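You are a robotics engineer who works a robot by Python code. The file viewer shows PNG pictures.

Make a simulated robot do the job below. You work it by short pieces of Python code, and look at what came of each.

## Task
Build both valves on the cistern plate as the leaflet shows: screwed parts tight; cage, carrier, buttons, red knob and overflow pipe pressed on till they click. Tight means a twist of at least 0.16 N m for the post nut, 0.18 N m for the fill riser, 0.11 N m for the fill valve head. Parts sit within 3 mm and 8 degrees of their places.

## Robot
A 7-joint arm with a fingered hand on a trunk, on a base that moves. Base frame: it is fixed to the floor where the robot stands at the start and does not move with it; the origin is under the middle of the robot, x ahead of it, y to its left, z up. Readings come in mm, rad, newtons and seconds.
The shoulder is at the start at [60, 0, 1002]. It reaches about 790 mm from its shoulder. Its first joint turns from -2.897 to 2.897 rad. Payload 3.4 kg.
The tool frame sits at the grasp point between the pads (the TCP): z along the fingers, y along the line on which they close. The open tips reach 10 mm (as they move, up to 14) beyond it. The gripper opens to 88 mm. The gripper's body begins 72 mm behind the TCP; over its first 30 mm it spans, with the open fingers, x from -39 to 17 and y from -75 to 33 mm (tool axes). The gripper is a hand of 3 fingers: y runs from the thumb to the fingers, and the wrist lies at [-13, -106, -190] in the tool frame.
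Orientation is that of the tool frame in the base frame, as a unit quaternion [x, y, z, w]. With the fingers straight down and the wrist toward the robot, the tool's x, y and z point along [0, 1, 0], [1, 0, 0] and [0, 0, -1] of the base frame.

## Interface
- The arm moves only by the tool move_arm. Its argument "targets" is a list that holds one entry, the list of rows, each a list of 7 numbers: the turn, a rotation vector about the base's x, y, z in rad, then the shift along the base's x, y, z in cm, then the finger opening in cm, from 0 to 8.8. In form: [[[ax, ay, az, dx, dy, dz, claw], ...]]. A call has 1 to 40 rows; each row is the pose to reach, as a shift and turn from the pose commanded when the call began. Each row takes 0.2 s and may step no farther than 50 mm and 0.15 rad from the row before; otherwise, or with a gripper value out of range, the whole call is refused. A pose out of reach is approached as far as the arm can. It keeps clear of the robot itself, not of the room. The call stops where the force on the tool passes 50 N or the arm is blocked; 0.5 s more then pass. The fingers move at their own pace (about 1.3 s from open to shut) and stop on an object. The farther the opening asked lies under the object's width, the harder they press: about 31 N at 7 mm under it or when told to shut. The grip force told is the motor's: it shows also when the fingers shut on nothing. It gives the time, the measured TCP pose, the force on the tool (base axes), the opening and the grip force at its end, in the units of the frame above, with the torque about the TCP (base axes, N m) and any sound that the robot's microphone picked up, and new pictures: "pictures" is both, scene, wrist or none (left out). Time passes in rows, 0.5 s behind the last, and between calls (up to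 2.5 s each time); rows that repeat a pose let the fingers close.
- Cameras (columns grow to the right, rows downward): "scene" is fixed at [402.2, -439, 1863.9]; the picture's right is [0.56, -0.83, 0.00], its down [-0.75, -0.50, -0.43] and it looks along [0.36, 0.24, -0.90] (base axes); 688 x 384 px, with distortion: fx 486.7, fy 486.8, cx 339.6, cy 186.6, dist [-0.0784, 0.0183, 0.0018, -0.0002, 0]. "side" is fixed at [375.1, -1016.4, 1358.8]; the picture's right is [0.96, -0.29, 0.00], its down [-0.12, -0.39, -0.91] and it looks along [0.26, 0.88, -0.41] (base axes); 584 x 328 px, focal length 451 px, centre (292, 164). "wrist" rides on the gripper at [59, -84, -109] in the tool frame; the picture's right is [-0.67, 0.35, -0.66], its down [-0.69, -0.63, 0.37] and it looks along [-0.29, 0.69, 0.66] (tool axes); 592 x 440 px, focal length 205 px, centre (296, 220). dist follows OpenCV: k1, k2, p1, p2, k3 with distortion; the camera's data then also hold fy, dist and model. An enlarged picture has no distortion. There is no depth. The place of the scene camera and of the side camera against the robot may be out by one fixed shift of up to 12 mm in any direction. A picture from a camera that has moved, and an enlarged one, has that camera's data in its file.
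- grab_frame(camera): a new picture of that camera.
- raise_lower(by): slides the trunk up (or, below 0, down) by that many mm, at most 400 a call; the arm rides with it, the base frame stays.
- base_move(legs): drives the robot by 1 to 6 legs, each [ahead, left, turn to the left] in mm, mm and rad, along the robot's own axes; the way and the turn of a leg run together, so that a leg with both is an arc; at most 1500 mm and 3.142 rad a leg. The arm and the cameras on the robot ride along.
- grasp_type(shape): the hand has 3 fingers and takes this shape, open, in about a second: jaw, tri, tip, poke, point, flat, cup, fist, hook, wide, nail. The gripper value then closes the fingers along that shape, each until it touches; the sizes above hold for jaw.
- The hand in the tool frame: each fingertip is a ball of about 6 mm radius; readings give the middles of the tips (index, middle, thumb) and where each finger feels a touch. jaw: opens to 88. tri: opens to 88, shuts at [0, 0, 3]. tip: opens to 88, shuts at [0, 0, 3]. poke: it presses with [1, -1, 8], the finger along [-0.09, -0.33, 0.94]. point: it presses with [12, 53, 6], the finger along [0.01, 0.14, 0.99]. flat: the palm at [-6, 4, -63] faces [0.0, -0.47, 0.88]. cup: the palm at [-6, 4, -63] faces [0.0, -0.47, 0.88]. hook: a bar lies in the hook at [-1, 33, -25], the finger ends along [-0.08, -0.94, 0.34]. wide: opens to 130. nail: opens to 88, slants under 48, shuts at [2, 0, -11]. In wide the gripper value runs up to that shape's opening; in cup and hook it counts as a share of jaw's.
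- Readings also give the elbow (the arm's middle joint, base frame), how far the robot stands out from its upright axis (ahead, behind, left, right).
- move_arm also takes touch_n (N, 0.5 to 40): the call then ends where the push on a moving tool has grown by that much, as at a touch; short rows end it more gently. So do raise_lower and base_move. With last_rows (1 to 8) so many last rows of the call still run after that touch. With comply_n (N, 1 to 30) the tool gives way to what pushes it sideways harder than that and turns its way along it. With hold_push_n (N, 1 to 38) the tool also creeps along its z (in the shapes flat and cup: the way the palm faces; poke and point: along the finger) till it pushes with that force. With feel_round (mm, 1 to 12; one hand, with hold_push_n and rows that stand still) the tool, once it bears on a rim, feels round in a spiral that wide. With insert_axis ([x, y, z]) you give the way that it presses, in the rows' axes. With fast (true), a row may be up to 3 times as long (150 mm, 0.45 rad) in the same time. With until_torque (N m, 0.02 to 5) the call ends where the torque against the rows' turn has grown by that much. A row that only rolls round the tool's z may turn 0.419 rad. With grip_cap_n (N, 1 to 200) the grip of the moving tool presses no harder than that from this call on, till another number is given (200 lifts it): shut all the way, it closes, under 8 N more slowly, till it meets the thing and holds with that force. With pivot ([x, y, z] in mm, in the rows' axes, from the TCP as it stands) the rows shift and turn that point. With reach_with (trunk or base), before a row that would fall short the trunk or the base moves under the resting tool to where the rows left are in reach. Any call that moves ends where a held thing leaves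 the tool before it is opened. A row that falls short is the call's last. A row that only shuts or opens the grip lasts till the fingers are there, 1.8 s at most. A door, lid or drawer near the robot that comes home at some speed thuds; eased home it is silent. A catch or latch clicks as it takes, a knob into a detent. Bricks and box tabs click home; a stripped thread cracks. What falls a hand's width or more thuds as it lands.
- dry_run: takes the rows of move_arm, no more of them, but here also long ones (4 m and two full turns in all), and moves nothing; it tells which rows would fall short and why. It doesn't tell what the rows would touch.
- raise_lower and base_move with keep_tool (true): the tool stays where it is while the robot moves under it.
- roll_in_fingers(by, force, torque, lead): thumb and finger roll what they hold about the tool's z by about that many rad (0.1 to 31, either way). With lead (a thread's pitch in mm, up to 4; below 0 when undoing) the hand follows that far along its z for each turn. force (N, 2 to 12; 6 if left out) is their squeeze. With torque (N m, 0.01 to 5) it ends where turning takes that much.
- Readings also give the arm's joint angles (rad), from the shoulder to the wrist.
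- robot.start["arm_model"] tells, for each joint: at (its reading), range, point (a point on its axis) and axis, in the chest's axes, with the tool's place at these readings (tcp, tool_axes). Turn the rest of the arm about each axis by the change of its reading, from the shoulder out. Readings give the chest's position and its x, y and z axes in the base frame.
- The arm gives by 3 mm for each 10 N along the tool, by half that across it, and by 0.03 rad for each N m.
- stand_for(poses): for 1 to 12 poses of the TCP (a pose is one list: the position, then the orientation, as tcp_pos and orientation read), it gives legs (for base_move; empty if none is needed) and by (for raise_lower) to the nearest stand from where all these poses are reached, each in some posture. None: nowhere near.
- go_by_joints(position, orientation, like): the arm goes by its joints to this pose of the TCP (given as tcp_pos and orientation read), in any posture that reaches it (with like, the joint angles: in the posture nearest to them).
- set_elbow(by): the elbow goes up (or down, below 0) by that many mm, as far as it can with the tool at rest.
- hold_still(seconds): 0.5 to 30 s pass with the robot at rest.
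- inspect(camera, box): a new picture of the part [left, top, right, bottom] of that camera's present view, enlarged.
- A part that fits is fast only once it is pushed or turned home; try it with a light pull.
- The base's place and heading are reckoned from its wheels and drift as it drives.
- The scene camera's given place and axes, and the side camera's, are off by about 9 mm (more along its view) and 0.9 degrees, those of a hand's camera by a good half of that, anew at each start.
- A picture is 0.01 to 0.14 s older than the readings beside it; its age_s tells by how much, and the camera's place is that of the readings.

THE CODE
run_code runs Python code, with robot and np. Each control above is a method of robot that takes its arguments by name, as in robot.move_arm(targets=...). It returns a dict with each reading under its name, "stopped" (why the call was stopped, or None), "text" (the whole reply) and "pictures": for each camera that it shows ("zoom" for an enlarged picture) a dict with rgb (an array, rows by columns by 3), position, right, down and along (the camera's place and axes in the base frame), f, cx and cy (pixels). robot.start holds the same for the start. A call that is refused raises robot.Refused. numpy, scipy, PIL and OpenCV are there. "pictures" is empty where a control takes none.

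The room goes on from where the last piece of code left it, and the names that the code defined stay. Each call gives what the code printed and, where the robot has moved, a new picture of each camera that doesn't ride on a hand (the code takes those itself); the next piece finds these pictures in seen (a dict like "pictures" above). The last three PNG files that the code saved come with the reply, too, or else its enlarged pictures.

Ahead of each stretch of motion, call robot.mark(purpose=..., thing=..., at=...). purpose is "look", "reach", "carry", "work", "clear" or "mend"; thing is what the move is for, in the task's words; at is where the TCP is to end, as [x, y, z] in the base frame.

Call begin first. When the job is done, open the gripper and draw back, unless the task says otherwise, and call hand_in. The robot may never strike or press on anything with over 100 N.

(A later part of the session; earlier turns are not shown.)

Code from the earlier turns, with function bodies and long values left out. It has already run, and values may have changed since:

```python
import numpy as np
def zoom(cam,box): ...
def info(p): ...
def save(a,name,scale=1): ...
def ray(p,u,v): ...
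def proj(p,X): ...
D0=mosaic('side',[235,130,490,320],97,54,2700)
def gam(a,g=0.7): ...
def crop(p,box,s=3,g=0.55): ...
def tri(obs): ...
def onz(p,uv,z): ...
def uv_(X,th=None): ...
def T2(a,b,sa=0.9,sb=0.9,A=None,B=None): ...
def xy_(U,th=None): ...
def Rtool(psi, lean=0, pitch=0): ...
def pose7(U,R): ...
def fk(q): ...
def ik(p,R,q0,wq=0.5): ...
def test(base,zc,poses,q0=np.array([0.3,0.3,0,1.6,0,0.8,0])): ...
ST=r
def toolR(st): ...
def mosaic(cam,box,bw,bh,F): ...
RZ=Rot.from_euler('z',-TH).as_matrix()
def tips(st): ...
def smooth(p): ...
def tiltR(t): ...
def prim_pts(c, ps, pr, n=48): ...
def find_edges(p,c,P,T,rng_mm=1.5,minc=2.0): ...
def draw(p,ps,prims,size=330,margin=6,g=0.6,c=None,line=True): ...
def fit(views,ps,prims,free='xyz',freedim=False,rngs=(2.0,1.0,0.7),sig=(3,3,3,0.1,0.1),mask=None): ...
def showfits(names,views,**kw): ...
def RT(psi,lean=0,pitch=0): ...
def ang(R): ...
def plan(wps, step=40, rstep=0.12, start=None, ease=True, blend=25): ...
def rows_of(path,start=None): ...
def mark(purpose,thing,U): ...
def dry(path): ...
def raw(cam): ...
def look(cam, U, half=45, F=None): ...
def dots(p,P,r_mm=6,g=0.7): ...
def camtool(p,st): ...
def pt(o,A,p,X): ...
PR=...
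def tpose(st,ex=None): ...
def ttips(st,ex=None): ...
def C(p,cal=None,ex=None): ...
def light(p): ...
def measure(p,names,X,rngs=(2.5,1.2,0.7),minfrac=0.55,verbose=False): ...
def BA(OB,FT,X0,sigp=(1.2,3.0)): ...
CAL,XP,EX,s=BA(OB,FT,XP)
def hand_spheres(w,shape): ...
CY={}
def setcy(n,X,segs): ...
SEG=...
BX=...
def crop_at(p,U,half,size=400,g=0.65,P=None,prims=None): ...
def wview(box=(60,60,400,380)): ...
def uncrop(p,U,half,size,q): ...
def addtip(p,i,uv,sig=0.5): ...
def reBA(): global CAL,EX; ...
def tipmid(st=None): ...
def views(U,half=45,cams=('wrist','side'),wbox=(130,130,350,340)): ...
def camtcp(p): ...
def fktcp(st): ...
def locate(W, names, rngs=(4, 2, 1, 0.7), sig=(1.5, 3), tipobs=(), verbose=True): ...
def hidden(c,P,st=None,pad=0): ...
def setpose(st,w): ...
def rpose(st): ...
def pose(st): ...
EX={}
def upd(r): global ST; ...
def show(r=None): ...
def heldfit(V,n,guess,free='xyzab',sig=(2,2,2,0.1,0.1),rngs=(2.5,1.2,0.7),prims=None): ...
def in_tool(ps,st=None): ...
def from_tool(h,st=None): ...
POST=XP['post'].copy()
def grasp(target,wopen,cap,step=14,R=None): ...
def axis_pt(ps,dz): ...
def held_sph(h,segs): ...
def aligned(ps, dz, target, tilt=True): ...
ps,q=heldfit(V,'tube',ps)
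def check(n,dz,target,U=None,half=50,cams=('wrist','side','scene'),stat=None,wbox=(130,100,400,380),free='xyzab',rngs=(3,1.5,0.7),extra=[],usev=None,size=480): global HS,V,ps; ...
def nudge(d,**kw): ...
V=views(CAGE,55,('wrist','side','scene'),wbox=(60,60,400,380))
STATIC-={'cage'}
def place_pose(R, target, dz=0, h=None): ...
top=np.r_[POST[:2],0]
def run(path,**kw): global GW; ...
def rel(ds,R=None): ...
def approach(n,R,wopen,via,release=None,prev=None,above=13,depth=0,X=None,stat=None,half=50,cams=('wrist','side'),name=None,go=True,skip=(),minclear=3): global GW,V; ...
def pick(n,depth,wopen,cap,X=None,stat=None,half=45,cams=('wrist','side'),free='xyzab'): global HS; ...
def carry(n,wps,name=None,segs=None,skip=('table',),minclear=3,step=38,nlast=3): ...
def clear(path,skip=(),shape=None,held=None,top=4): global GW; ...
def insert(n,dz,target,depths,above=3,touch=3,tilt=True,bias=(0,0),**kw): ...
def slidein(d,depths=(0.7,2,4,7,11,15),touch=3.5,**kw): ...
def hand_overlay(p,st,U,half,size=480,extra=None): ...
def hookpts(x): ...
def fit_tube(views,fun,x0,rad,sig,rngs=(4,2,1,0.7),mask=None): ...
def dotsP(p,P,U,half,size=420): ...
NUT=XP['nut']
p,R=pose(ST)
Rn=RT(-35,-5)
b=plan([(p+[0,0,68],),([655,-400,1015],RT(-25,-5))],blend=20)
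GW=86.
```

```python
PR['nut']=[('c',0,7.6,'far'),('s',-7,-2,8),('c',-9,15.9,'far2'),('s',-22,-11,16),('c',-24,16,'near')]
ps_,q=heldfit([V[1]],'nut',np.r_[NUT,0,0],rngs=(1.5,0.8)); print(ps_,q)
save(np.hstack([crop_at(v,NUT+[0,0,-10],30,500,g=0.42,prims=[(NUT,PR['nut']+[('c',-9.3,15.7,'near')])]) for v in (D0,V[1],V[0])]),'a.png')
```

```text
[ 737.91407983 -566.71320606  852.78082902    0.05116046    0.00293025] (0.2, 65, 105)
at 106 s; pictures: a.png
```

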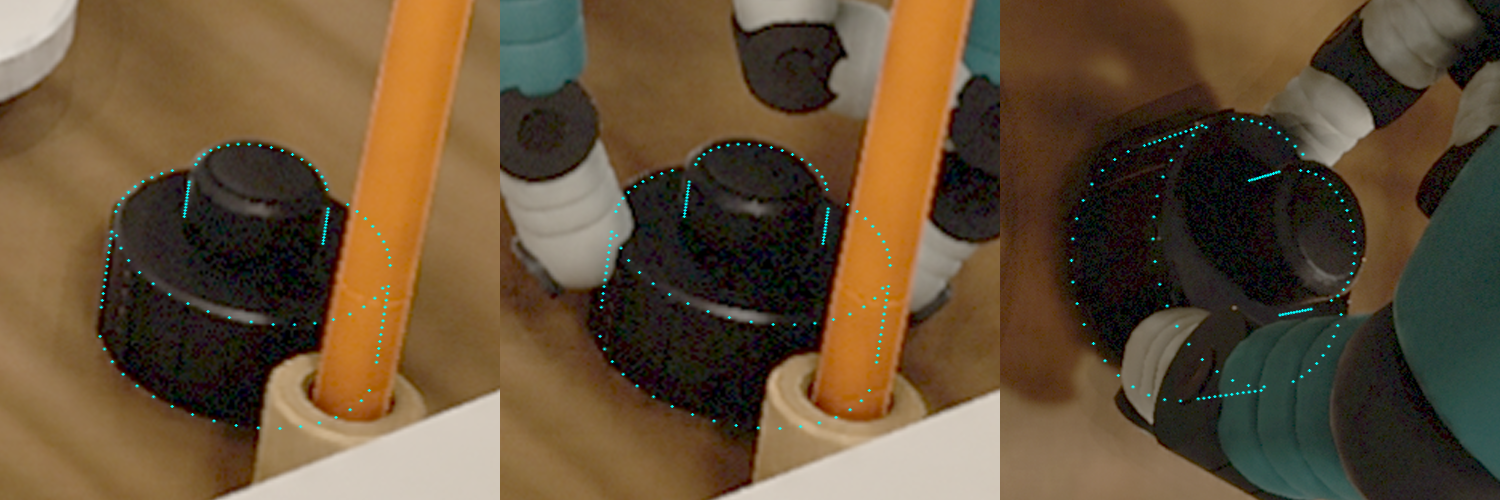

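```python
locate(V[0],['nut'],sig=(2,2)); 
EX[ST['clock']]=np.array([-0.6,-1.0,-2.4,0,0,0]); HS=in_tool(np.r_[NUT,0,0]); print(HS)
p,R=pose(ST); R2=RT(10,-5); e=place_pose(R2,top+[0,0,983.3+24+9])+[0,0,0.5]
if carry('nut',[(p+[-2,3,30],),([735,-528,905],),([700,-450,1010],RT(-15,-5)),(e+[6,-18,14],R2),(e,)],'post nut',nlast=2):
    check('nut',-24,POST,U=top+[0,0,995],half=35,wbox=(60,60,400,380),size=480,extra=['post'],rngs=(2.5,1.2,0.7))
```

```text
locate [ 1.3 -8.9 -8.6 -0.   0.  -0. ] inl 34 42 med 0.09 ['nut']
(array([-1.64037802, -0.82123871, -8.98355548]), array([-0.08951757, -0.0021782 , -0.99598286]))
[(12.1, 'hook', 'mid', 0), (19.1, 'carrier', 'thumbtip', 0), (22.6, 'post', 'held', 10), (28.6, 'shelf', 'index', 2)] 13 [(12.1, 'hook', 'mid', 0), (18.9, 'post', 'thumbtip', 12)]
t 109.6 p [ 609.9 -314.7 1005.2] rd [ 0.9 -0.7  0.2] ang [ 9.7 -5.1  0.1] F [ 0.2 -0.6 -0.4] T [-0.02 -0.02 -0.02] w 24.0 g 12.0 q [-0.25 -0.3  -0.06  1.87 -0.13  0.93  0.04] touch: [[0.2, 14.4, 3.7], -, [2.1, -16.3, 2.5]] joints allow a turn about the tool's z of: [1.92, -1.92]
   miss [-3.2 -1.1 -2.5]
locate [ 0.8  0.2  0.5  0.3 -0.8  3.1] inl 810 940 med 0.17 ['blue', 'chrome', 'head', 'over', 'pink', 'post', 'riser', 'sockO', 'sockR', 'stub', 'teal']
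held [ 610.215 -315.308 1013.921   -0.021   -0.03 ] (0.15, 137, 177) target-point [ 1.73  0.01 -6.61]
at 110 s; pictures: scene, side, a.png
```

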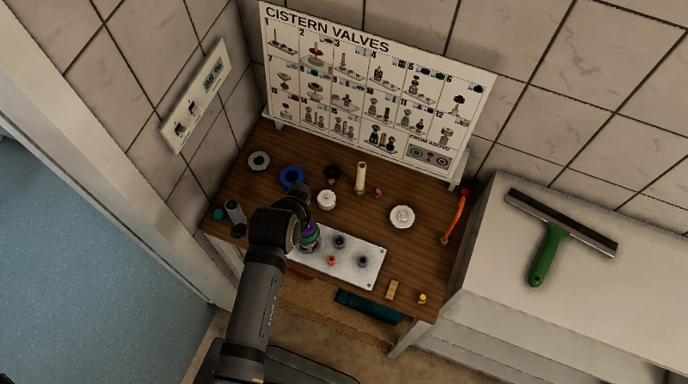

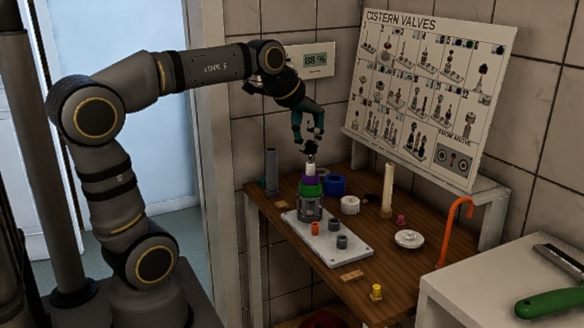

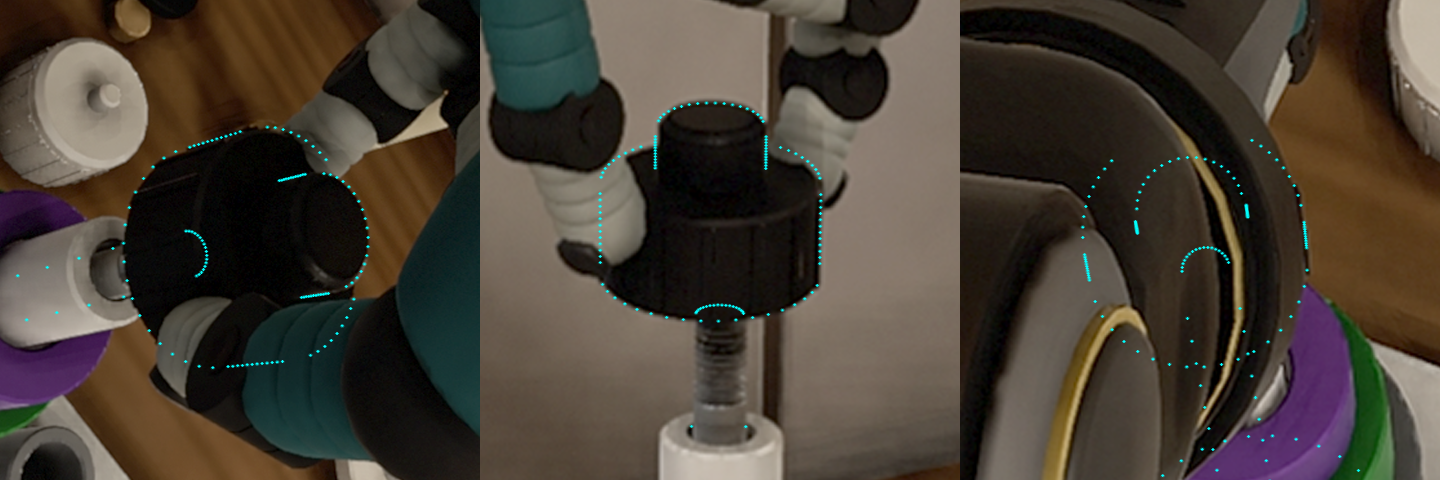

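```python
insert('nut',-24,POST,(-0.8,0.5,2,3.5,5,7,9),above=2.2,touch=2.5,bias=(-0.4,0))
check('nut',-24,POST,U=top+[0,0,990],half=30,wbox=(60,60,400,380),size=480,extra=['post'],cams=('wrist','side'),rngs=(2,1.2,0.7))
```

```text
t 111.8 p [ 613.9 -313.7  992.6] rd [-0.5 -0.1 -1. ] ang [10.  -6.3  1.3] F [-0.5  0.7 -1.6] T [ 0.03 -0.1   0.01] w 24.9 g 11.8 q [-0.24 -0.28 -0.04  1.89 -0.16  0.91  0.06] touch: [[-0.1, 13.5, 3.5], -, [0.3, -17.0, 2.2]] joints allow a turn about the tool's z of: [1.92, -1.92]
   miss [2.3 0.5 3.1]
locate [-1.1  0.5 -1.1 -0.8 -0.2  0.3] inl 772 912 med 0.17 ['blue', 'chrome', 'head', 'over', 'pink', 'post', 'riser', 'sockO', 'sockR', 'stub']
held [ 612.616 -314.619  999.848   -0.018   -0.013] (0.15, 142, 179) target-point [-0.6  -0.28  7.48]
at 112 s; pictures: scene, side, a.png
```

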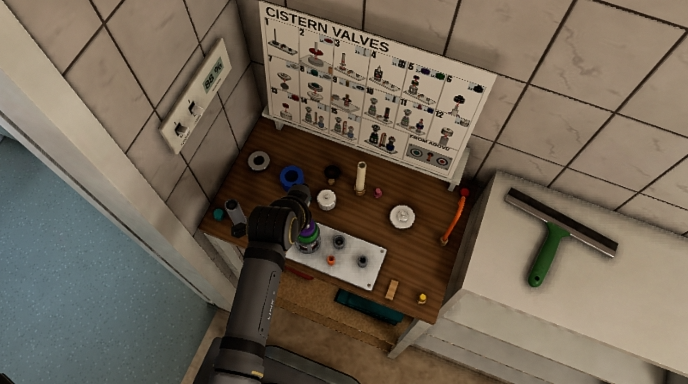

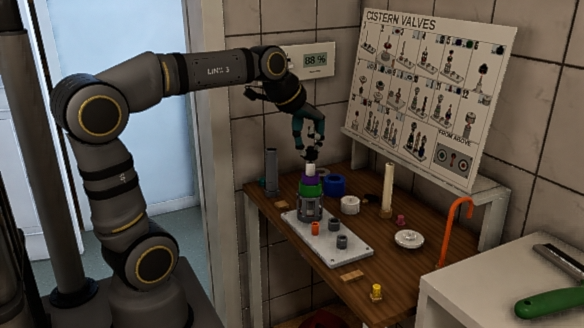

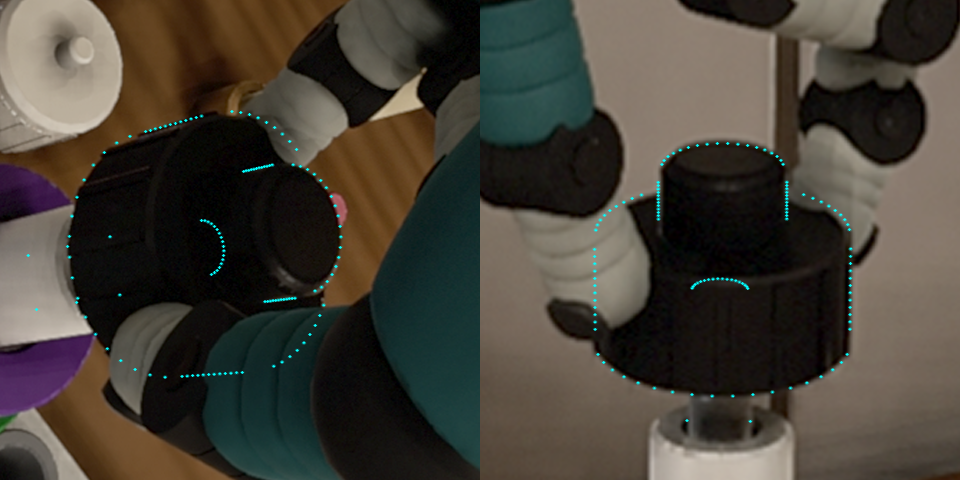

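```python
mark('work','post nut',pose(ST)[0]+[0,0,-5])
run(rel([(0,0,-z) for z in (1,2,3,4,5,6,7,8)]),touch_n=3)
check('nut',-24,POST,U=top+[0,0,985],half=30,wbox=(60,60,400,380),size=400,cams=('wrist','side'),rngs=(2,1.2,0.7))
```

```text
t 113.0 p [ 614.2 -313.3  992.3] rd [-0.5 -0.1 -1. ] ang [ 9.9 -6.3  1.3] F [-1.4 -2.   0.2] T [-0.02 -0.06 -0.03] w 25.1 g 12.0 q [-0.24 -0.27 -0.04  1.89 -0.16  0.91  0.06] touch: [[0.8, 14.6, 3.0], -, [-0.2, -15.8, 2.6]] joints allow a turn about the tool's z of: [1.92, -1.92] stopped in row 3: the force on the tool changed by as much as was asked; the commanded pose now lies on the row's line, as far along as the tool got
   miss [0.2 0.4 7.7]
locate [-1.1  0.6 -1.1 -0.6 -0.2  0.2] inl 783 906 med 0.17 ['blue', 'chrome', 'head', 'over', 'pink', 'post', 'riser', 'sockO', 'sockR', 'stub']
held [ 612.902 -314.613  999.74    -0.003   -0.015] (0.14, 132, 174) target-point [-0.53 -0.33  7.59]
at 113 s; pictures: scene, side, a.png
```

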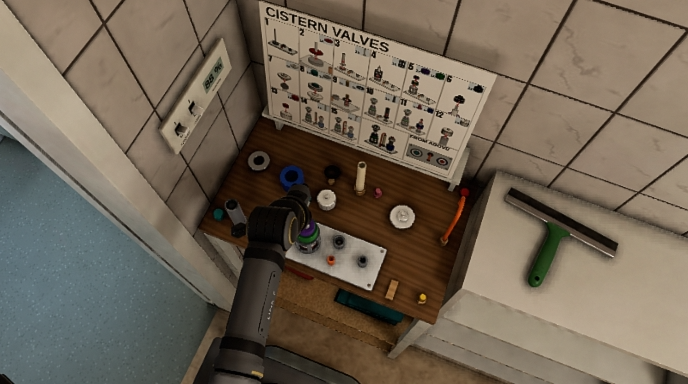

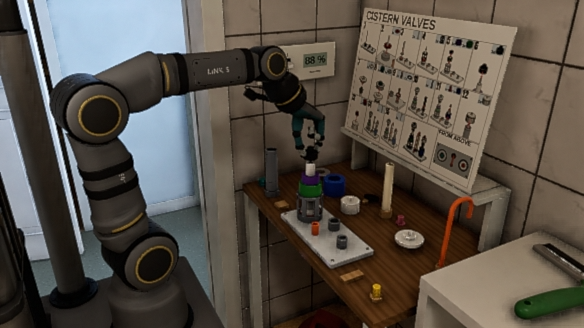

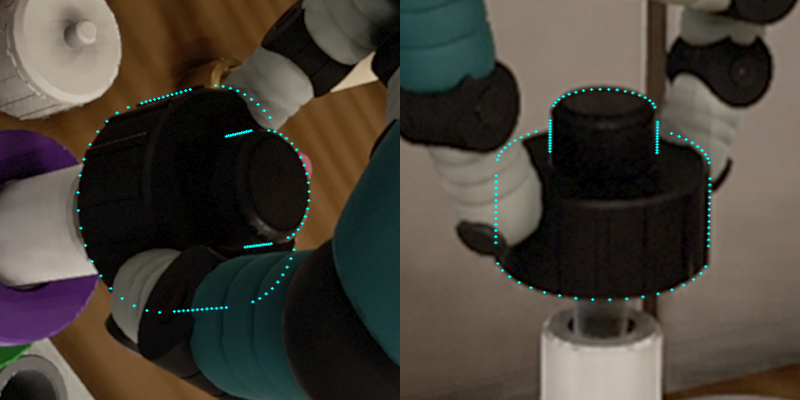

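```python
def recenter(R,target,wopen):
    # open, and bring the pinch point to target with tool orientation R
    t,_=tpose(ST); p,R_=pose(ST); e=np.array(target)-R@[0,0,3]+(p-t)
    pa=[(p,R_,wopen)]; global GW; GW=wopen; pa+=plan([(e,R,wopen)],step=8,rstep=0.07,ease=False); return run(pa)
recenter(RT(6),np.r_[POST[:2],985],36)
r=upd(robot.roll_in_fingers(by=6.3,force=8,torque=0.24,lead=2.0)); print(r['text'].split('\n')[-3:]); GW=ST['width']
def partcheck(n,guess,half=30,cams=('wrist','side'),free='xyzab',size=400,rngs=(3,1.5,0.7)):
    global HS; HS=in_tool(np.r_[guess,0,0][:5]); check(n,0,guess[:3],U=np.array(guess[:3])+[0,0,-12],half=half,wbox=(60,60,400,380),size=size,cams=cams,rngs=rngs,free=free)
partcheck('nut',np.r_[POST[:2],998]); print(ST['fingertips'])
```

```text
t 115.5 p [ 613.5 -313.3  988.3] rd [ 0.3 -0.1 -0.9] ang [ 6.2 -0.1  0.3] F [-0.6 -0.4  0.7] T [0.01 0.03 0.01] w 35.7 g 0.0 q [-0.24 -0.29 -0.08  1.92 -0.07  0.87  0.09] joints allow a turn about the tool's z of: [1.92, -1.92]
   miss [-0.   1.9 -0.8]
t 140.2 p [ 612.2 -315.   985.1] rd [ 0.1  2.1 -0.1] ang [ 6.1 -0.1  0.3] F [-0.8 -0.3  0.1] T [ 0.02 -0.    0.02] w 31.9 g 0.1 q [-0.24 -0.29 -0.08  1.93 -0.07  0.86  0.09] fingers rolled: 6.336 strokes: 11
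['chest axes: [[0.9777, 0.2098, 0.0006], [-0.2098, 0.9777, -0.0006], [-0.0007, 0.0004, 1.0]]', 'fingers rolled: 6.336', 'strokes: 11']
locate [ 0.6  1.5  0.1  0.  -0.2  3.1] inl 753 905 med 0.17 ['blue', 'chrome', 'head', 'over', 'pink', 'post', 'riser', 'sockO', 'sockR', 'stub']
held [ 613.153 -314.549  997.877   -0.004   -0.009] (0.19, 131, 179) target-point [-0.71 -0.04  0.12]
[[7.0, 22.3, 3.7], [-7.0, -3.0, -42.7], [-6.1, -22.8, 2.6]]
at 140 s; pictures: scene, side, a.png
```

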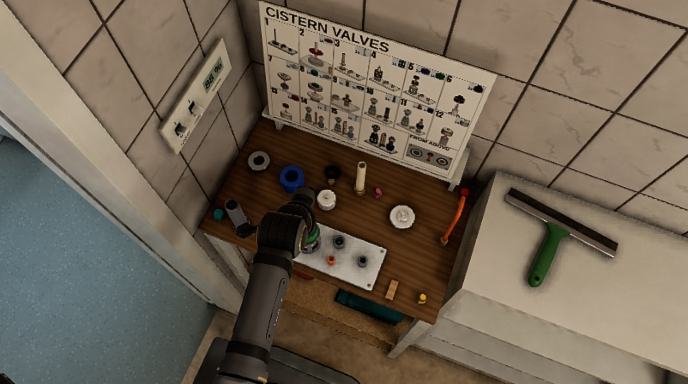

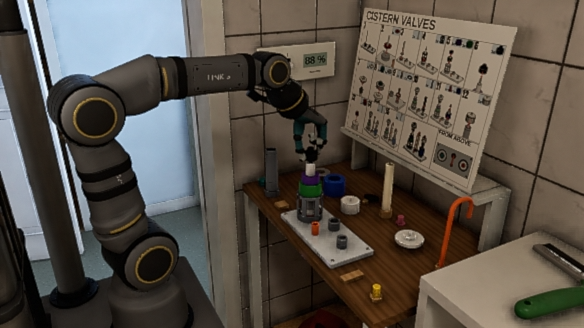

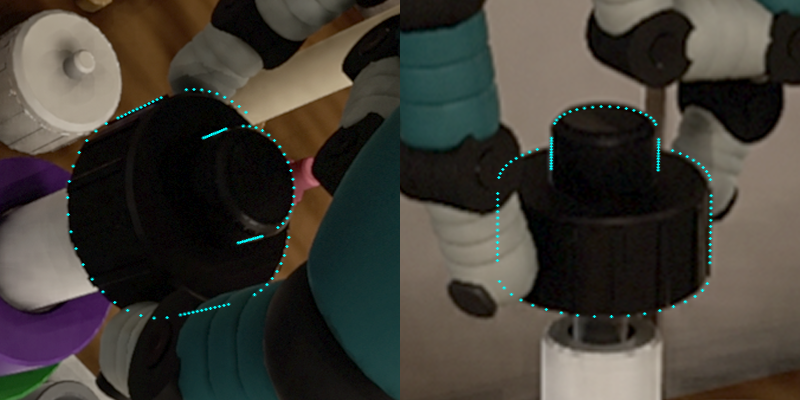

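```python
r=upd(robot.roll_in_fingers(by=17,force=10,torque=0.24,lead=1.8)); GW=ST['width']
partcheck('nut',np.r_[POST[:2],995]); print(ST['fingertips'])
```

```text
t 202.2 p [ 615.  -314.6  980.9] rd [-0.1  0.5 -0.3] ang [-40.7   0.1  -0.4] F [-0.1 -0.2  0.2] T [-0.02  0.01 -0.01] w 39.0 g 0.0 q [-0.04 -0.16  0.32  1.82 -0.56  1.2   1.22] fingers rolled: 13.369 strokes: 23 stopped: the twist at the wrist rose to the torque asked for
locate [-0.4  0.6 -0.1 -3.6  2.4 -0.2] inl 481 601 med 0.2 ['blue', 'head', 'over', 'pink', 'post', 'sockO', 'sockR']
held [ 613.079 -314.502  994.578    0.016    0.005] (0.18, 171, 196) target-point [-0.64 -0.09  0.42]
[[0.2, 24.9, 4.4], [-7.5, -3.3, -39.8], [-1.1, -27.4, 2.2]]
at 202 s; pictures: scene, side, a.png
```

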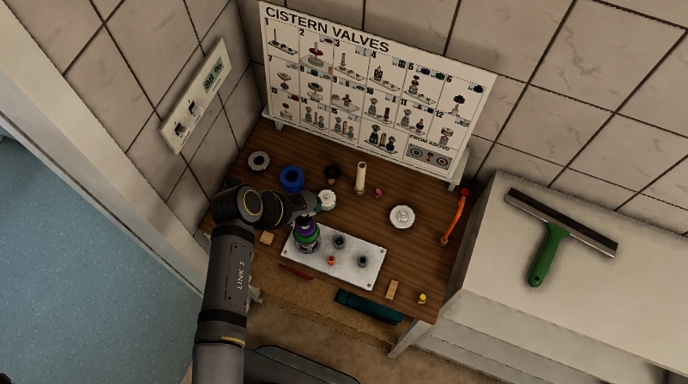

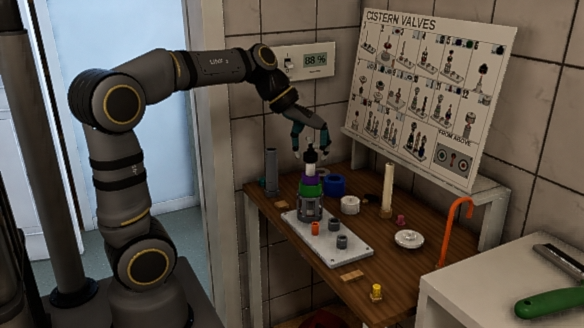

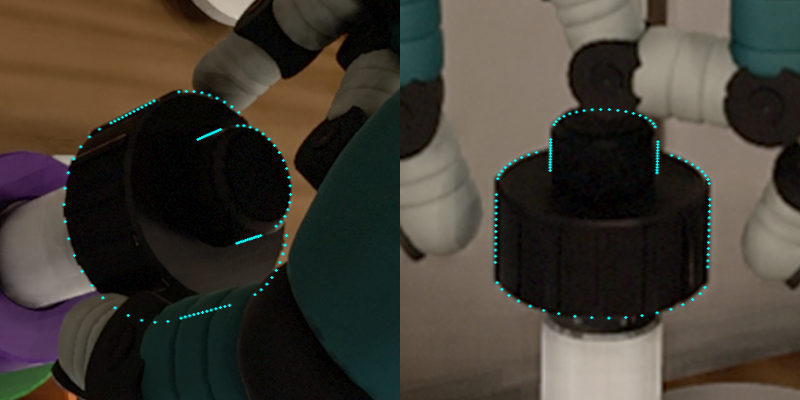

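```python
XP['nut']=np.r_[POST[:2],994.6]; setcy('nut',XP['nut'],SEG['nut']); STATIC.add('nut')
p,R=pose(ST); GW=42.
b=plan([(p+[0,0,42],),([670,-415,1020],RT(-18))],blend=20); print(clear(b,top=3)); mark('clear','post nut',b[-1][0]); run(b)
mark('reach','carrier',XP['carrier']); upd(robot.grasp_type(shape='jaw')); GW=88.
Rk=RT(-5)
approach('carrier',Rk,70,[([738,-488,920],Rk,72)],name='carrier',cams=('wrist','side'),half=55,above=4,stat=list(STATIC-{'nut'})+['carrier'])
print(ST['fingertips'])
```

```text
[(2.6, 'nut', 'thumbtip', 0), (14.6, 'post', 'thumbtip', 0), (18.4, 'tube', 'thumbtip', 0)]
t 204.1 p [ 669.8 -414.5 1019.1] rd [-2.7  0.3 -0.2] ang [-18.   -0.    0.2] F [ 0.3 -1.1  0.1] T [-0.    0.04 -0.03] w 41.6 g 0.1 q [ 0.06 -0.08 -0.    1.62 -0.19  0.99  0.32] joints allow a turn about the tool's z of: [1.571, -1.92]
   miss [-0.2  0.5 -0.9]
t 205.0 p [ 669.7 -414.8 1019. ] rd [-2.8  0.3 -0.2] ang [-18.1   0.    0.2] F [0.1 0.3 0.1] T [ 0.01 -0.02 -0.03] w 83.8 g 0.1 q [ 0.06 -0.08 -0.    1.62 -0.19  0.99  0.32]
[(13.4, 'carrier', 'thumbtip', 7), (17.2, 'shelf', 'index', 5), (18.5, 'leaf1', 'mid', 5), (27.6, 'table', 'thumbtip', 7)] 8
t 207.3 p [ 742.1 -491.2  858.8] rd [ 0.1  0.3 -1. ] ang [-4.8 -0.2 -0. ] F [-0.2 -0.4 -0.1] T [-0.01  0.03  0.02] w 69.0 g 0.1 q [ 0.24  0.3  -0.07  1.68  0.28  0.54 -0.4 ] joints allow a turn about the tool's z of: [2.094, -1.571]
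   miss [-1.8 -0.1  0.7]
locate [ -0.2  -0.6  -1.4  -0.5 -12.3   1.6] inl 173 199 med 0.13 ['carrier', 'over', 'pink']
tips [[783.9, -489.6, 855.2], [700.4, -488.4, 854.8]] part [ 743.9 -491.1  851.1]
[[5.6, 41.6, 2.8], [-8.5, 41.2, 3.0], [0.0, -41.7, 2.1]]
at 207 s; pictures: scene, side, a.png
```

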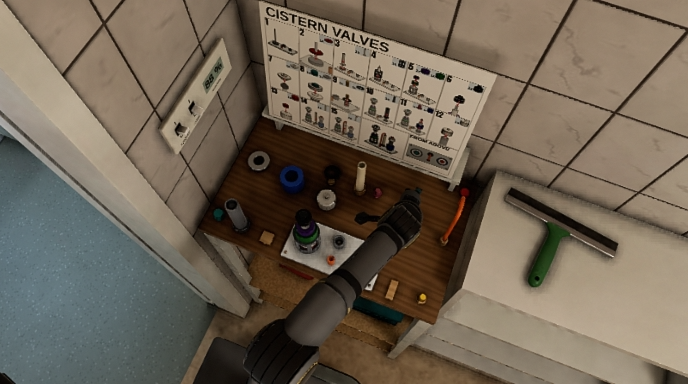

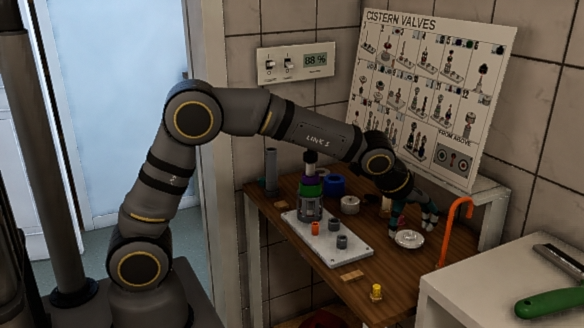

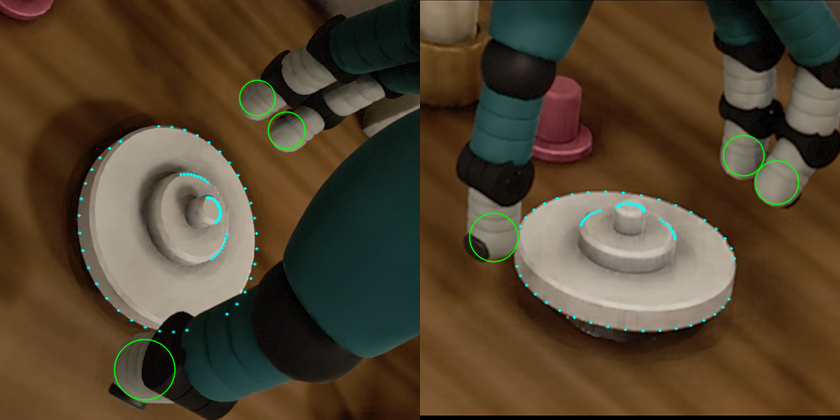

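```python
pick('carrier',14.8,66,18,stat=['over','pink'],cams=('wrist','side'))
p,R=pose(ST); R2=RT(-15); e=place_pose(R2,top+[0,0,994.6+31.3+9])
if ST['grasp_force']>5 and carry('carrier',[(p+[-4,0,45],),([700,-450,960],),([650,-370,1035],R2),(e+[3,-8,12],),(e,)],'carrier',nlast=2):
    PR['carrier2']=PR['carrier']
    check('carrier',-31.3,XP['nut'],U=top+[0,0,1005],half=42,wbox=(60,60,400,380),size=480,extra=['nut'],rngs=(2.5,1.2,0.7),stat=list(STATIC-{'nut'}))
```

```text
shift [  2.2   1.4 -18.6]
t 209.9 p [ 747.7 -490.3  840. ] rd [-1.4 -0.4 -0.7] ang [-4.8 -0.2 -0. ] F [-0.1  0.1  0. ] T [ 0.02 -0.01 -0.03] w 46.1 g 18.0 q [ 0.25  0.34 -0.06  1.69  0.29  0.49 -0.41] touch: [[3.9, 26.7, 2.9], [-9.6, 25.9, 3.5], [0.2, -28.1, 1.6]] joints allow a turn about the tool's z of: [2.094, -1.571]
   miss [ 3.5 -0.4 -0.1]
locate [-2.1 -0.  -0.2 -0.2  0.2 -0. ] inl 101 112 med 0.09 ['over', 'pink']
held [ 745.316 -492.078  851.04    -0.001   -0.006] (0.16, 87, 126) target-point [-1.41  0.95  0.08]
in tool [ -1.8  -0.1 -11.2] [-0.01  -0.001 -1.   ] [[4.7, 29.7, 2.3], [-10.2, 30.1, 3.8], [0.4, -31.4, 1.5]]
[(22.2, 'nut', 'held', 8), (23.7, 'shelf', 'mid', 1), (28.9, 'leaf1', 'mid', 1), (34.2, 'post', 'held', 8)] 11 [(23.7, 'shelf', 'mid', 1), (27.5, 'nut', 'thumbtip', 10)]
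t 212.6 p [ 609.3 -311.3 1022.5] rd [-0.2  0.4  0.3] ang [-14.9   0.2   0. ] F [ 0.   0.1 -0.6] T [-0.   -0.02  0.02] w 45.4 g 17.5 q [-0.01 -0.28  0.22  1.79 -0.27  1.06  0.58] touch: [[3.7, 25.8, 2.9], [-9.2, 25.8, 3.5], [-0.6, -28.1, 1.9]] joints allow a turn about the tool's z of: [1.396, -2.269]
   miss [-3.8  1.5 -1.2]
locate [ 0.5  0.4  0.4  0.2 -1.2  2. ] inl 731 909 med 0.2 ['blue', 'chrome', 'head', 'over', 'pink', 'post', 'riser', 'sockO', 'sockR', 'stub', 'yellow']
held [ 608.955 -312.81  1034.604   -0.001   -0.016] (0.27, 113, 160) target-point [ 3.44 -2.28 -8.71]
at 213 s; pictures: scene, side, a.png
```

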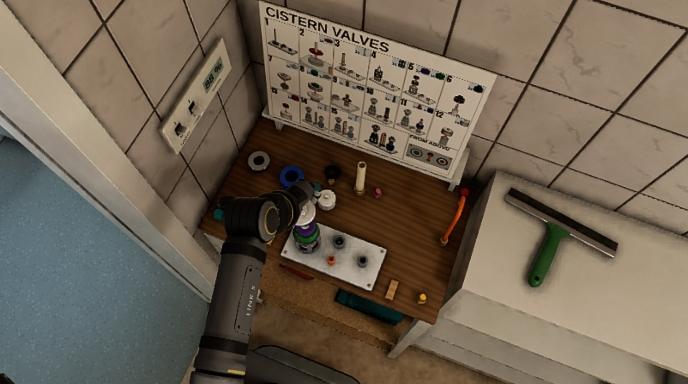

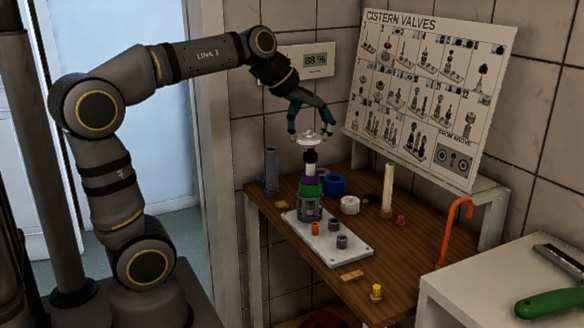

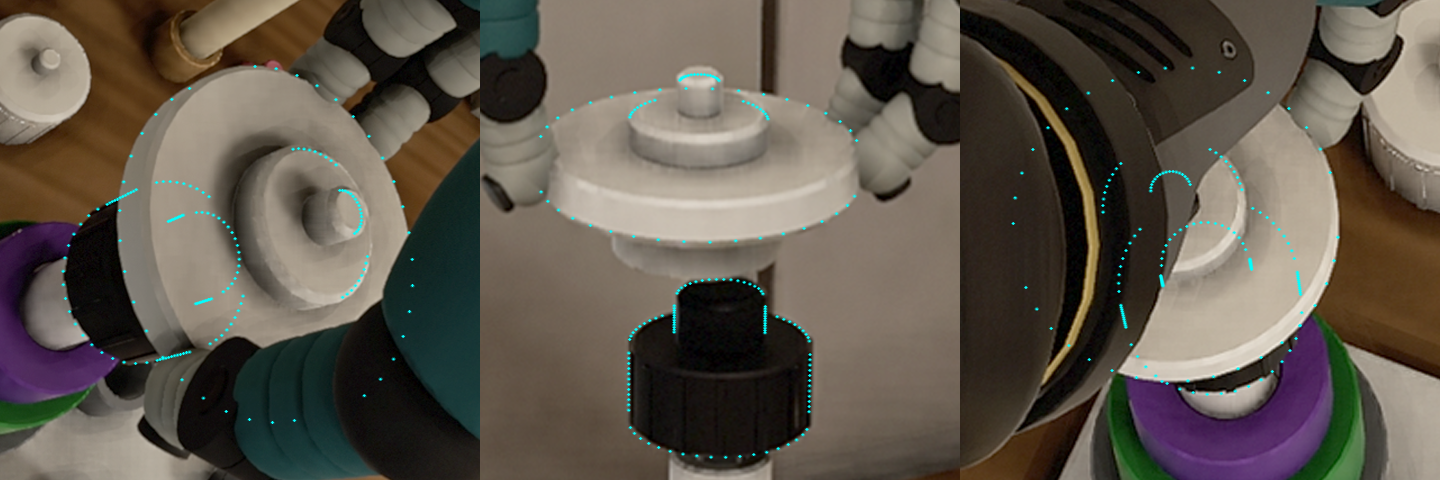

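```python
pr=[('c',0,3.5,'far'),('s',-6,-1.5,3.8),('c',-8,12,'far2'),('c',-13.2,27.7,'far'),('c',-19.8,27.8,'near'),('c',-32.5,14.7,'near')]
ps,pr,q=fit(V,ps+[0,0,1.3,0,0],pr,free='xyzab',freedim=True,rngs=(1.2,0.8,0.6),mask=lambda c,P:~hidden(c,P)); print(ps.round(3),q,[[round(float(x),1) if not isinstance(x,str) else x for x in a] for a in pr])
PR['carrier']=[tuple(a) for a in pr]; HS=in_tool(ps)
n_,q=heldfit(V[:2],'nut',np.r_[XP['nut'],0,0],free='xyz',prims=[('s',-22,-11,16),('c',-24,16,'near')]); print(n_,q)
save(np.hstack([crop_at(v,top+[0,0,1005],42,400,prims=[(ps,PR['carrier'])]) for v in V]),'b.png')
```

```text
[ 609.079 -312.897 1036.267   -0.007   -0.021] (0.08, 228, 256) [['c', 0.0, 2.9, 'far'], ['s', -6.0, -1.5, 4.0], ['c', -8.0, 11.3, 'far2'], ['c', -13.4, 27.0, 'far'], ['c', -19.9, 28.0, 'near'], ['c', -32.9, 14.5, 'near']]
[ 612.63521931 -314.76019653  995.00237385    0.            0.        ] (0.11, 88, 89)
at 213 s; pictures: b.png
```

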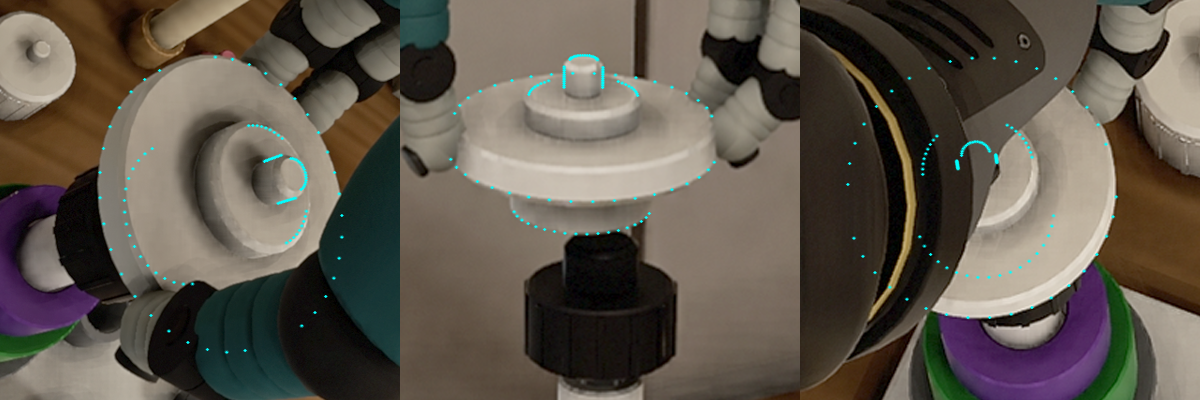

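```python
NT=np.array([612.55,-314.65,995.]); XP['nut']=NT.copy()
insert('carrier',-33,NT,(-0.8,0.5,2,3.5,5,7,9,11),above=2.2,touch=4,bias=(-0.8,0.5))
SB=list(STATIC-{'nut'})
check('carrier',-33,NT,U=top+[0,0,1000],half=42,wbox=(60,60,400,380),size=420,extra=['nut'],rngs=(2,1.2,0.7),stat=SB)
```

```text
t 214.8 p [ 614.9 -311.9 1012.1] rd [ 0.3 -0.7 -1. ] ang [-14.8  -1.1  -0.3] F [-0.2  1.3  0.9] T [0.   0.   0.01] w 45.3 g 18.1 q [-0.01 -0.26  0.23  1.81 -0.3   1.03  0.59] touch: [[4.4, 25.5, 2.9], [-8.8, 26.2, 2.5], [-0.3, -28.8, 1.7]] joints allow a turn about the tool's z of: [1.396, -2.269] stopped in row 9: the force on the tool changed by as much as was asked; the commanded pose now lies on the row's line, as far along as the tool got
   miss [3. 1. 9.]
locate [-1.4 -1.  -0.2 -0.   0.7  1.8] inl 707 855 med 0.18 ['blue', 'chrome', 'head', 'over', 'pink', 'post', 'sockO', 'sockR', 'stub', 'yellow']
held [ 612.745 -314.292 1025.51    -0.003    0.01 ] (0.09, 220, 248) target-point [-0.3  -0.02  2.49]
at 215 s; pictures: scene, side, a.png
```

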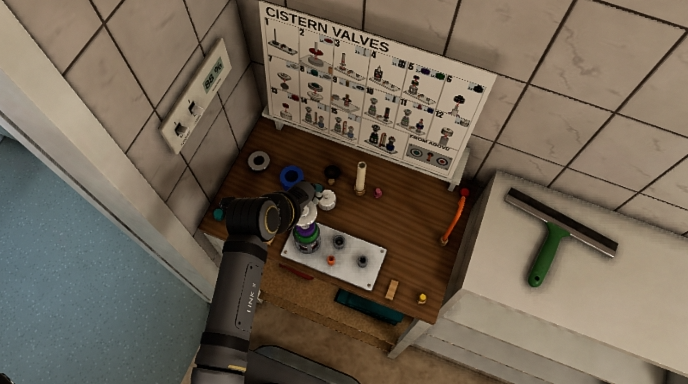

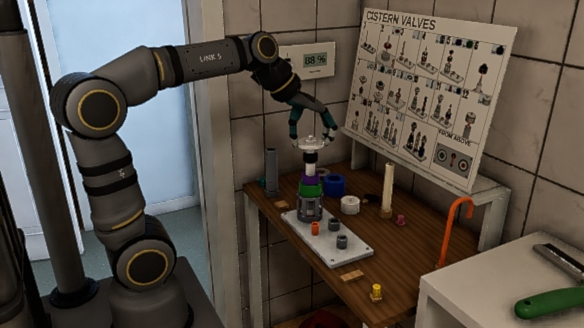

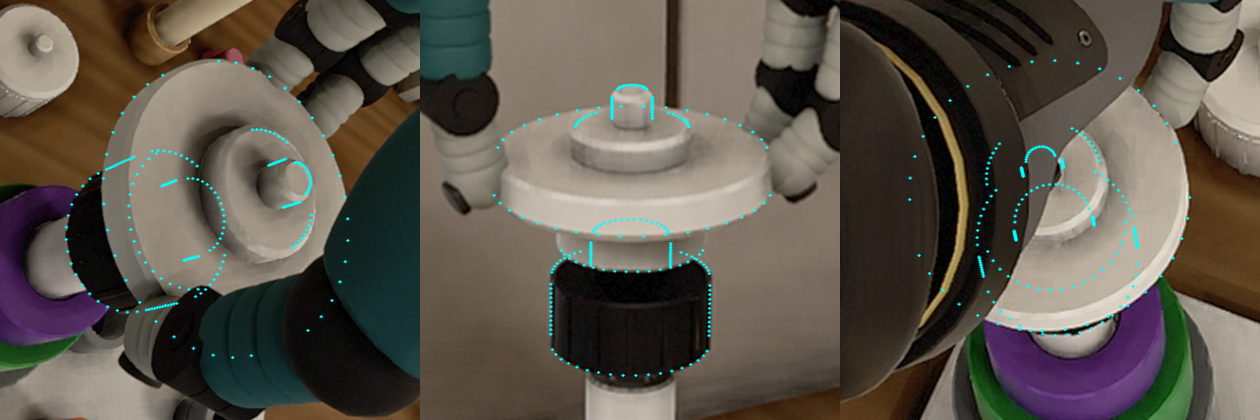

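```python
mark('work','carrier',pose(ST)[0]+[0,0,-7])
run(rel([(0,0,-z) for z in (1.5,3,4.5,6,7.5,8.5,9.5)]),touch_n=14,grip_cap_n=24)
check('carrier',-33,NT,U=top+[0,0,1000],half=42,wbox=(60,60,400,380),size=420,rngs=(3,1.5,0.7),stat=SB,cams=('wrist','side'))
```

```text
t 216.4 p [ 613.1 -313.6 1008.3] rd [ 0.2 -0.1  0.6] ang [-14.9  -0.9  -0.7] F [ 2.1  0.6 14.3] T [-0.02 -0.01 -0.02] w 43.3 g 23.6 q [-0.01 -0.27  0.23  1.83 -0.3   1.01  0.6 ] touch: [[4.1, 26.0, 2.9], [-9.3, 25.6, 3.5], [0.5, -28.2, 2.0]] joints allow a turn about the tool's z of: [1.396, -2.269]
   miss [-1.8 -1.7  5.7]
locate [ 0.2 -0.3  0.5 -0.2  2.2  2. ] inl 704 865 med 0.18 ['blue', 'chrome', 'head', 'over', 'pink', 'post', 'sockO', 'sockR', 'stub', 'yellow']
held [ 612.253 -315.441 1023.435   -0.02    -0.025] (0.09, 187, 219) target-point [-0.35 -0.04  4.55]
at 216 s; pictures: scene, side, a.png
```

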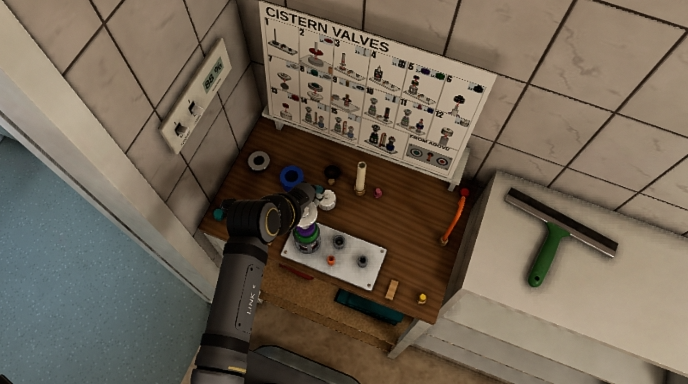

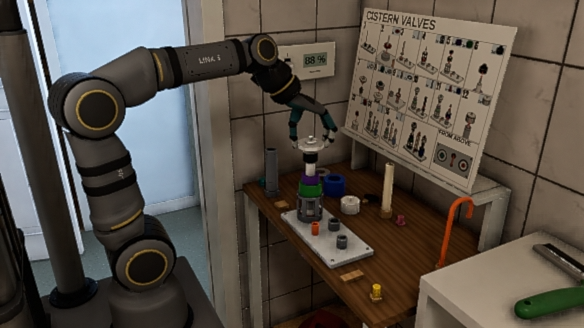

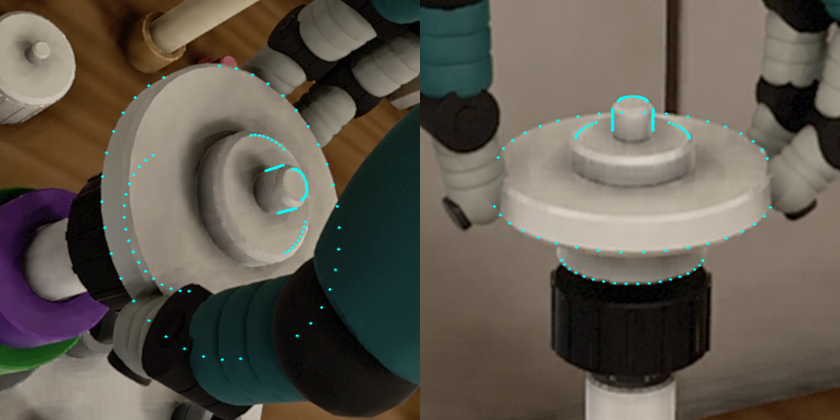

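```python
run(rel([(0.3,0.4,-z) for z in (1,2,3,4,5)]),touch_n=12,grip_cap_n=28)
check('carrier',-33,NT,U=top+[0,0,1000],half=42,wbox=(60,60,400,380),size=420,rngs=(3,1.5,0.7),stat=SB,cams=('wrist','side'))
```

```text
t 217.8 p [ 613.3 -313.3 1004.9] rd [ 0.8  1.1 -0.3] ang [-14.8  -1.   -0.6] F [-1.3  1.6 14.5] T [-0.01  0.05 -0.02] w 42.2 g 27.7 q [-0.01 -0.27  0.23  1.84 -0.31  1.    0.6 ] touch: [[4.0, 26.4, 3.2], [-8.7, 25.3, 3.6], [-0.4, -28.0, 1.6]] joints allow a turn about the tool's z of: [1.396, -2.269] heard: snap
   miss [-0.1 -0.1  1.6]
locate [ 0.5  0.6 -0.5  0.3 -0.3  1.3] inl 707 873 med 0.19 ['blue', 'chrome', 'head', 'over', 'pink', 'post', 'sockO', 'sockR', 'stub', 'yellow']
held [ 612.568 -314.708 1019.295   -0.009   -0.005] (0.11, 186, 214) target-point [-0.31 -0.09  8.7 ]
at 218 s; pictures: scene, side, a.png
```

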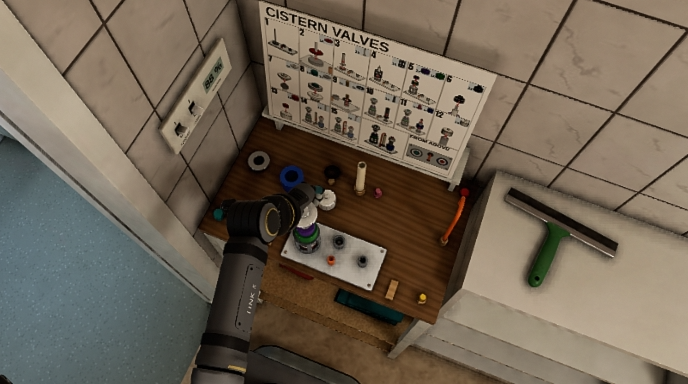

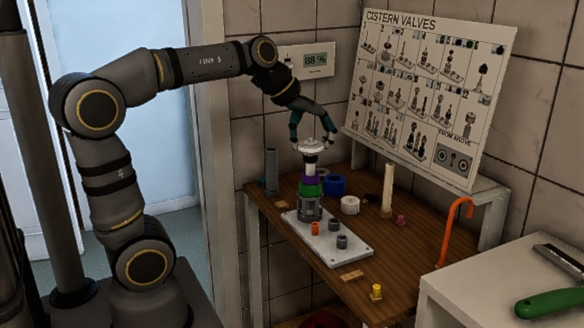

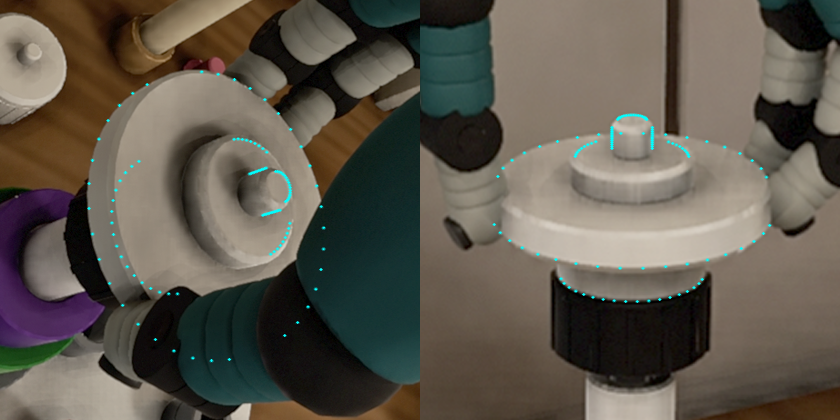

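```python
def pull(dz,n=3):
    return run(rel([(0,0,dz*k/n) for k in range(1,n+1)]+[(0,0,dz)]*2))
pull(7.6)
partcheck('carrier',np.r_[NT[:2],1019.3],half=40,cams=('side',),free='z',size=300)
XP['carrier']=np.r_[NT[:2],1019.3]; SEG['carrier']=[(28,-20,-13),(15,-33,-20),(12,-13,-8),(4,-8,0)]; setcy('carrier',XP['carrier'],SEG['carrier'])
def armclear(path,top=2):
    q=np.array(ST['joint angles']); A=RZ@np.array(ST['chest axes']).T; o=RZ@np.array(ST['chest position']); res={}
    for k,(p,R,w_) in enumerate(path):
        q,e=ik(A.T@(p-o),A.T@R,q); J=fk(q)[2]@A.T+o; P=np.linspace(J[3],J[5],16); r=48
        for n in list(CY)+list(BX):
            if n in CY: d=np.min([np.hypot(np.clip(np.hypot(P[:,0]-u,P[:,1]-v)-rr,0,None),np.clip(np.maximum(a-P[:,2],P[:,2]-b),0,None)) for u,v,rr,a,b in CY[n]])-r
            else: d=np.linalg.norm(np.clip(np.maximum(np.array(BX[n][0])-P,P-np.array(BX[n][1])),0,None),axis=1).min()-r
            if n not in res or d<res[n][0]: res[n]=(round(float(d)),k)
    return sorted([(v[0],n,v[1]) for n,v in res.items()])[:top],q.round(2),round(e,1)
for a in (15,25,35,45):
    Rp=RT(a); pa=[(XP['chrome']+[0,0,-5]-Rp@[0,0,3],Rp,64)]; print(a,[(x[0],x[1],x[2]) for x in clear(pa,top=3,skip=('chrome','table'))],armclear(pa))
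```

```text
t 218.8 p [ 613.7 -312.4 1005.4] rd [-0.5  1.   1.6] ang [-14.9  -1.   -0.2] F [0.5 2.6 0.9] T [ 0.04  0.   -0.01] w 42.0 g 28.2 q [-0.01 -0.26  0.23  1.83 -0.3   1.01  0.6 ] touch: [[4.1, 27.0, 3.2], [-9.2, 26.6, 3.0], [-0.4, -28.5, 3.2]] joints allow a turn about the tool's z of: [1.396, -2.269]
   miss [ 0.5  0.9 -7. ]
held [ 612.55  -314.65  1019.259    0.      -0.   ] (0.16, 106, 131) target-point [0.   0.   0.04]
15 [(0.8, 'wallL2', 'cam'), (10.8, 'wallL', 'cam'), (34.9, 'panel', 'wrist')] ([(41, 'carrier', 0), (42, 'panel', 0)], array([-0.27,  0.56,  0.27,  1.41, -0.49,  0.59,  0.53]), np.float64(0.0))
25 [(21.3, 'wallL2', 'cam'), (31.3, 'wallL', 'cam'), (33.9, 'riser', 'cam')] ([(25, 'carrier', 0), (47, 'nut', 0)], array([-0.14,  0.57,  0.39,  1.41, -0.38,  0.56,  0.24]), np.float64(0.0))
35 [(17.4, 'wallL2', 'index'), (18.7, 'riser', 'cam'), (27.4, 'wallL', 'index')] ([(10, 'carrier', 0), (32, 'nut', 0)], array([-0.02,  0.62,  0.53,  1.39, -0.29,  0.58, -0.04]), np.float64(0.0))
45 [(12.1, 'riser', 'cam'), (12.7, 'wallL2', 'index'), (22.7, 'wallL', 'index')] ([(-3, 'carrier', 0), (18, 'nut', 0)], array([ 0.08,  0.68,  0.65,  1.34, -0.22,  0.63, -0.31]), np.float64(0.0))
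at 219 s; pictures: scene, side, a.png
```

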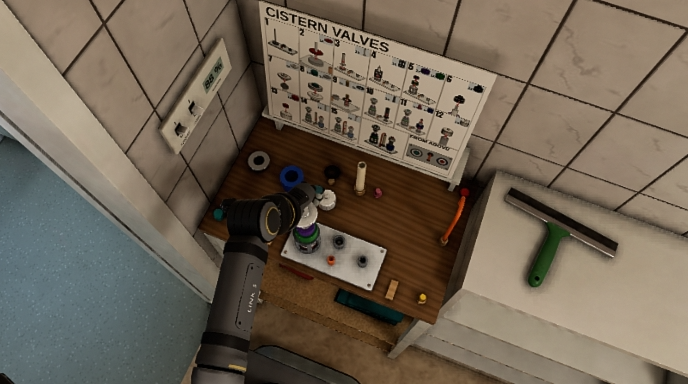

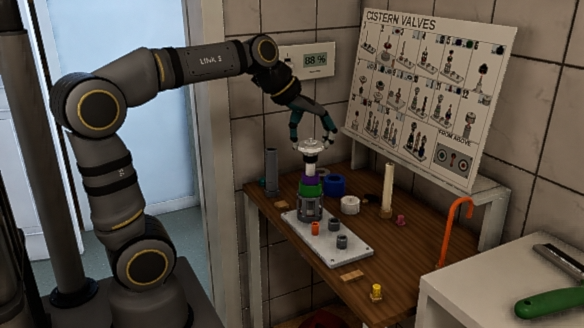

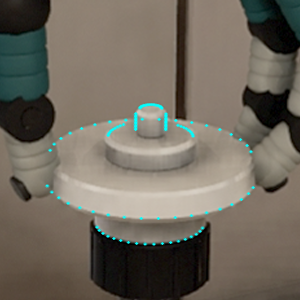

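```python
pull(2.6,2)
partcheck('carrier',np.r_[NT[:2],1019.3],half=40,cams=('side',),free='z',size=200)
```

```text
t 219.7 p [ 613.8 -312.4 1005.9] rd [-0.6  1.   1.6] ang [-14.9  -1.1  -0.2] F [ 0.3  1.7 -3.6] T [ 0.02 -0.02 -0.04] w 41.6 g 28.1 q [-0.01 -0.26  0.23  1.83 -0.3   1.02  0.6 ] touch: [[3.8, 26.4, 3.0], [-8.6, 26.4, 3.0], [-0.7, -28.2, 3.0]] joints allow a turn about the tool's z of: [1.396, -2.269]
   miss [ 0.   0.  -2.1]
held [ 612.55  -314.65  1019.259    0.      -0.   ] (0.17, 104, 129) target-point [0.   0.   0.04]
at 220 s; pictures: scene, side, a.png
```

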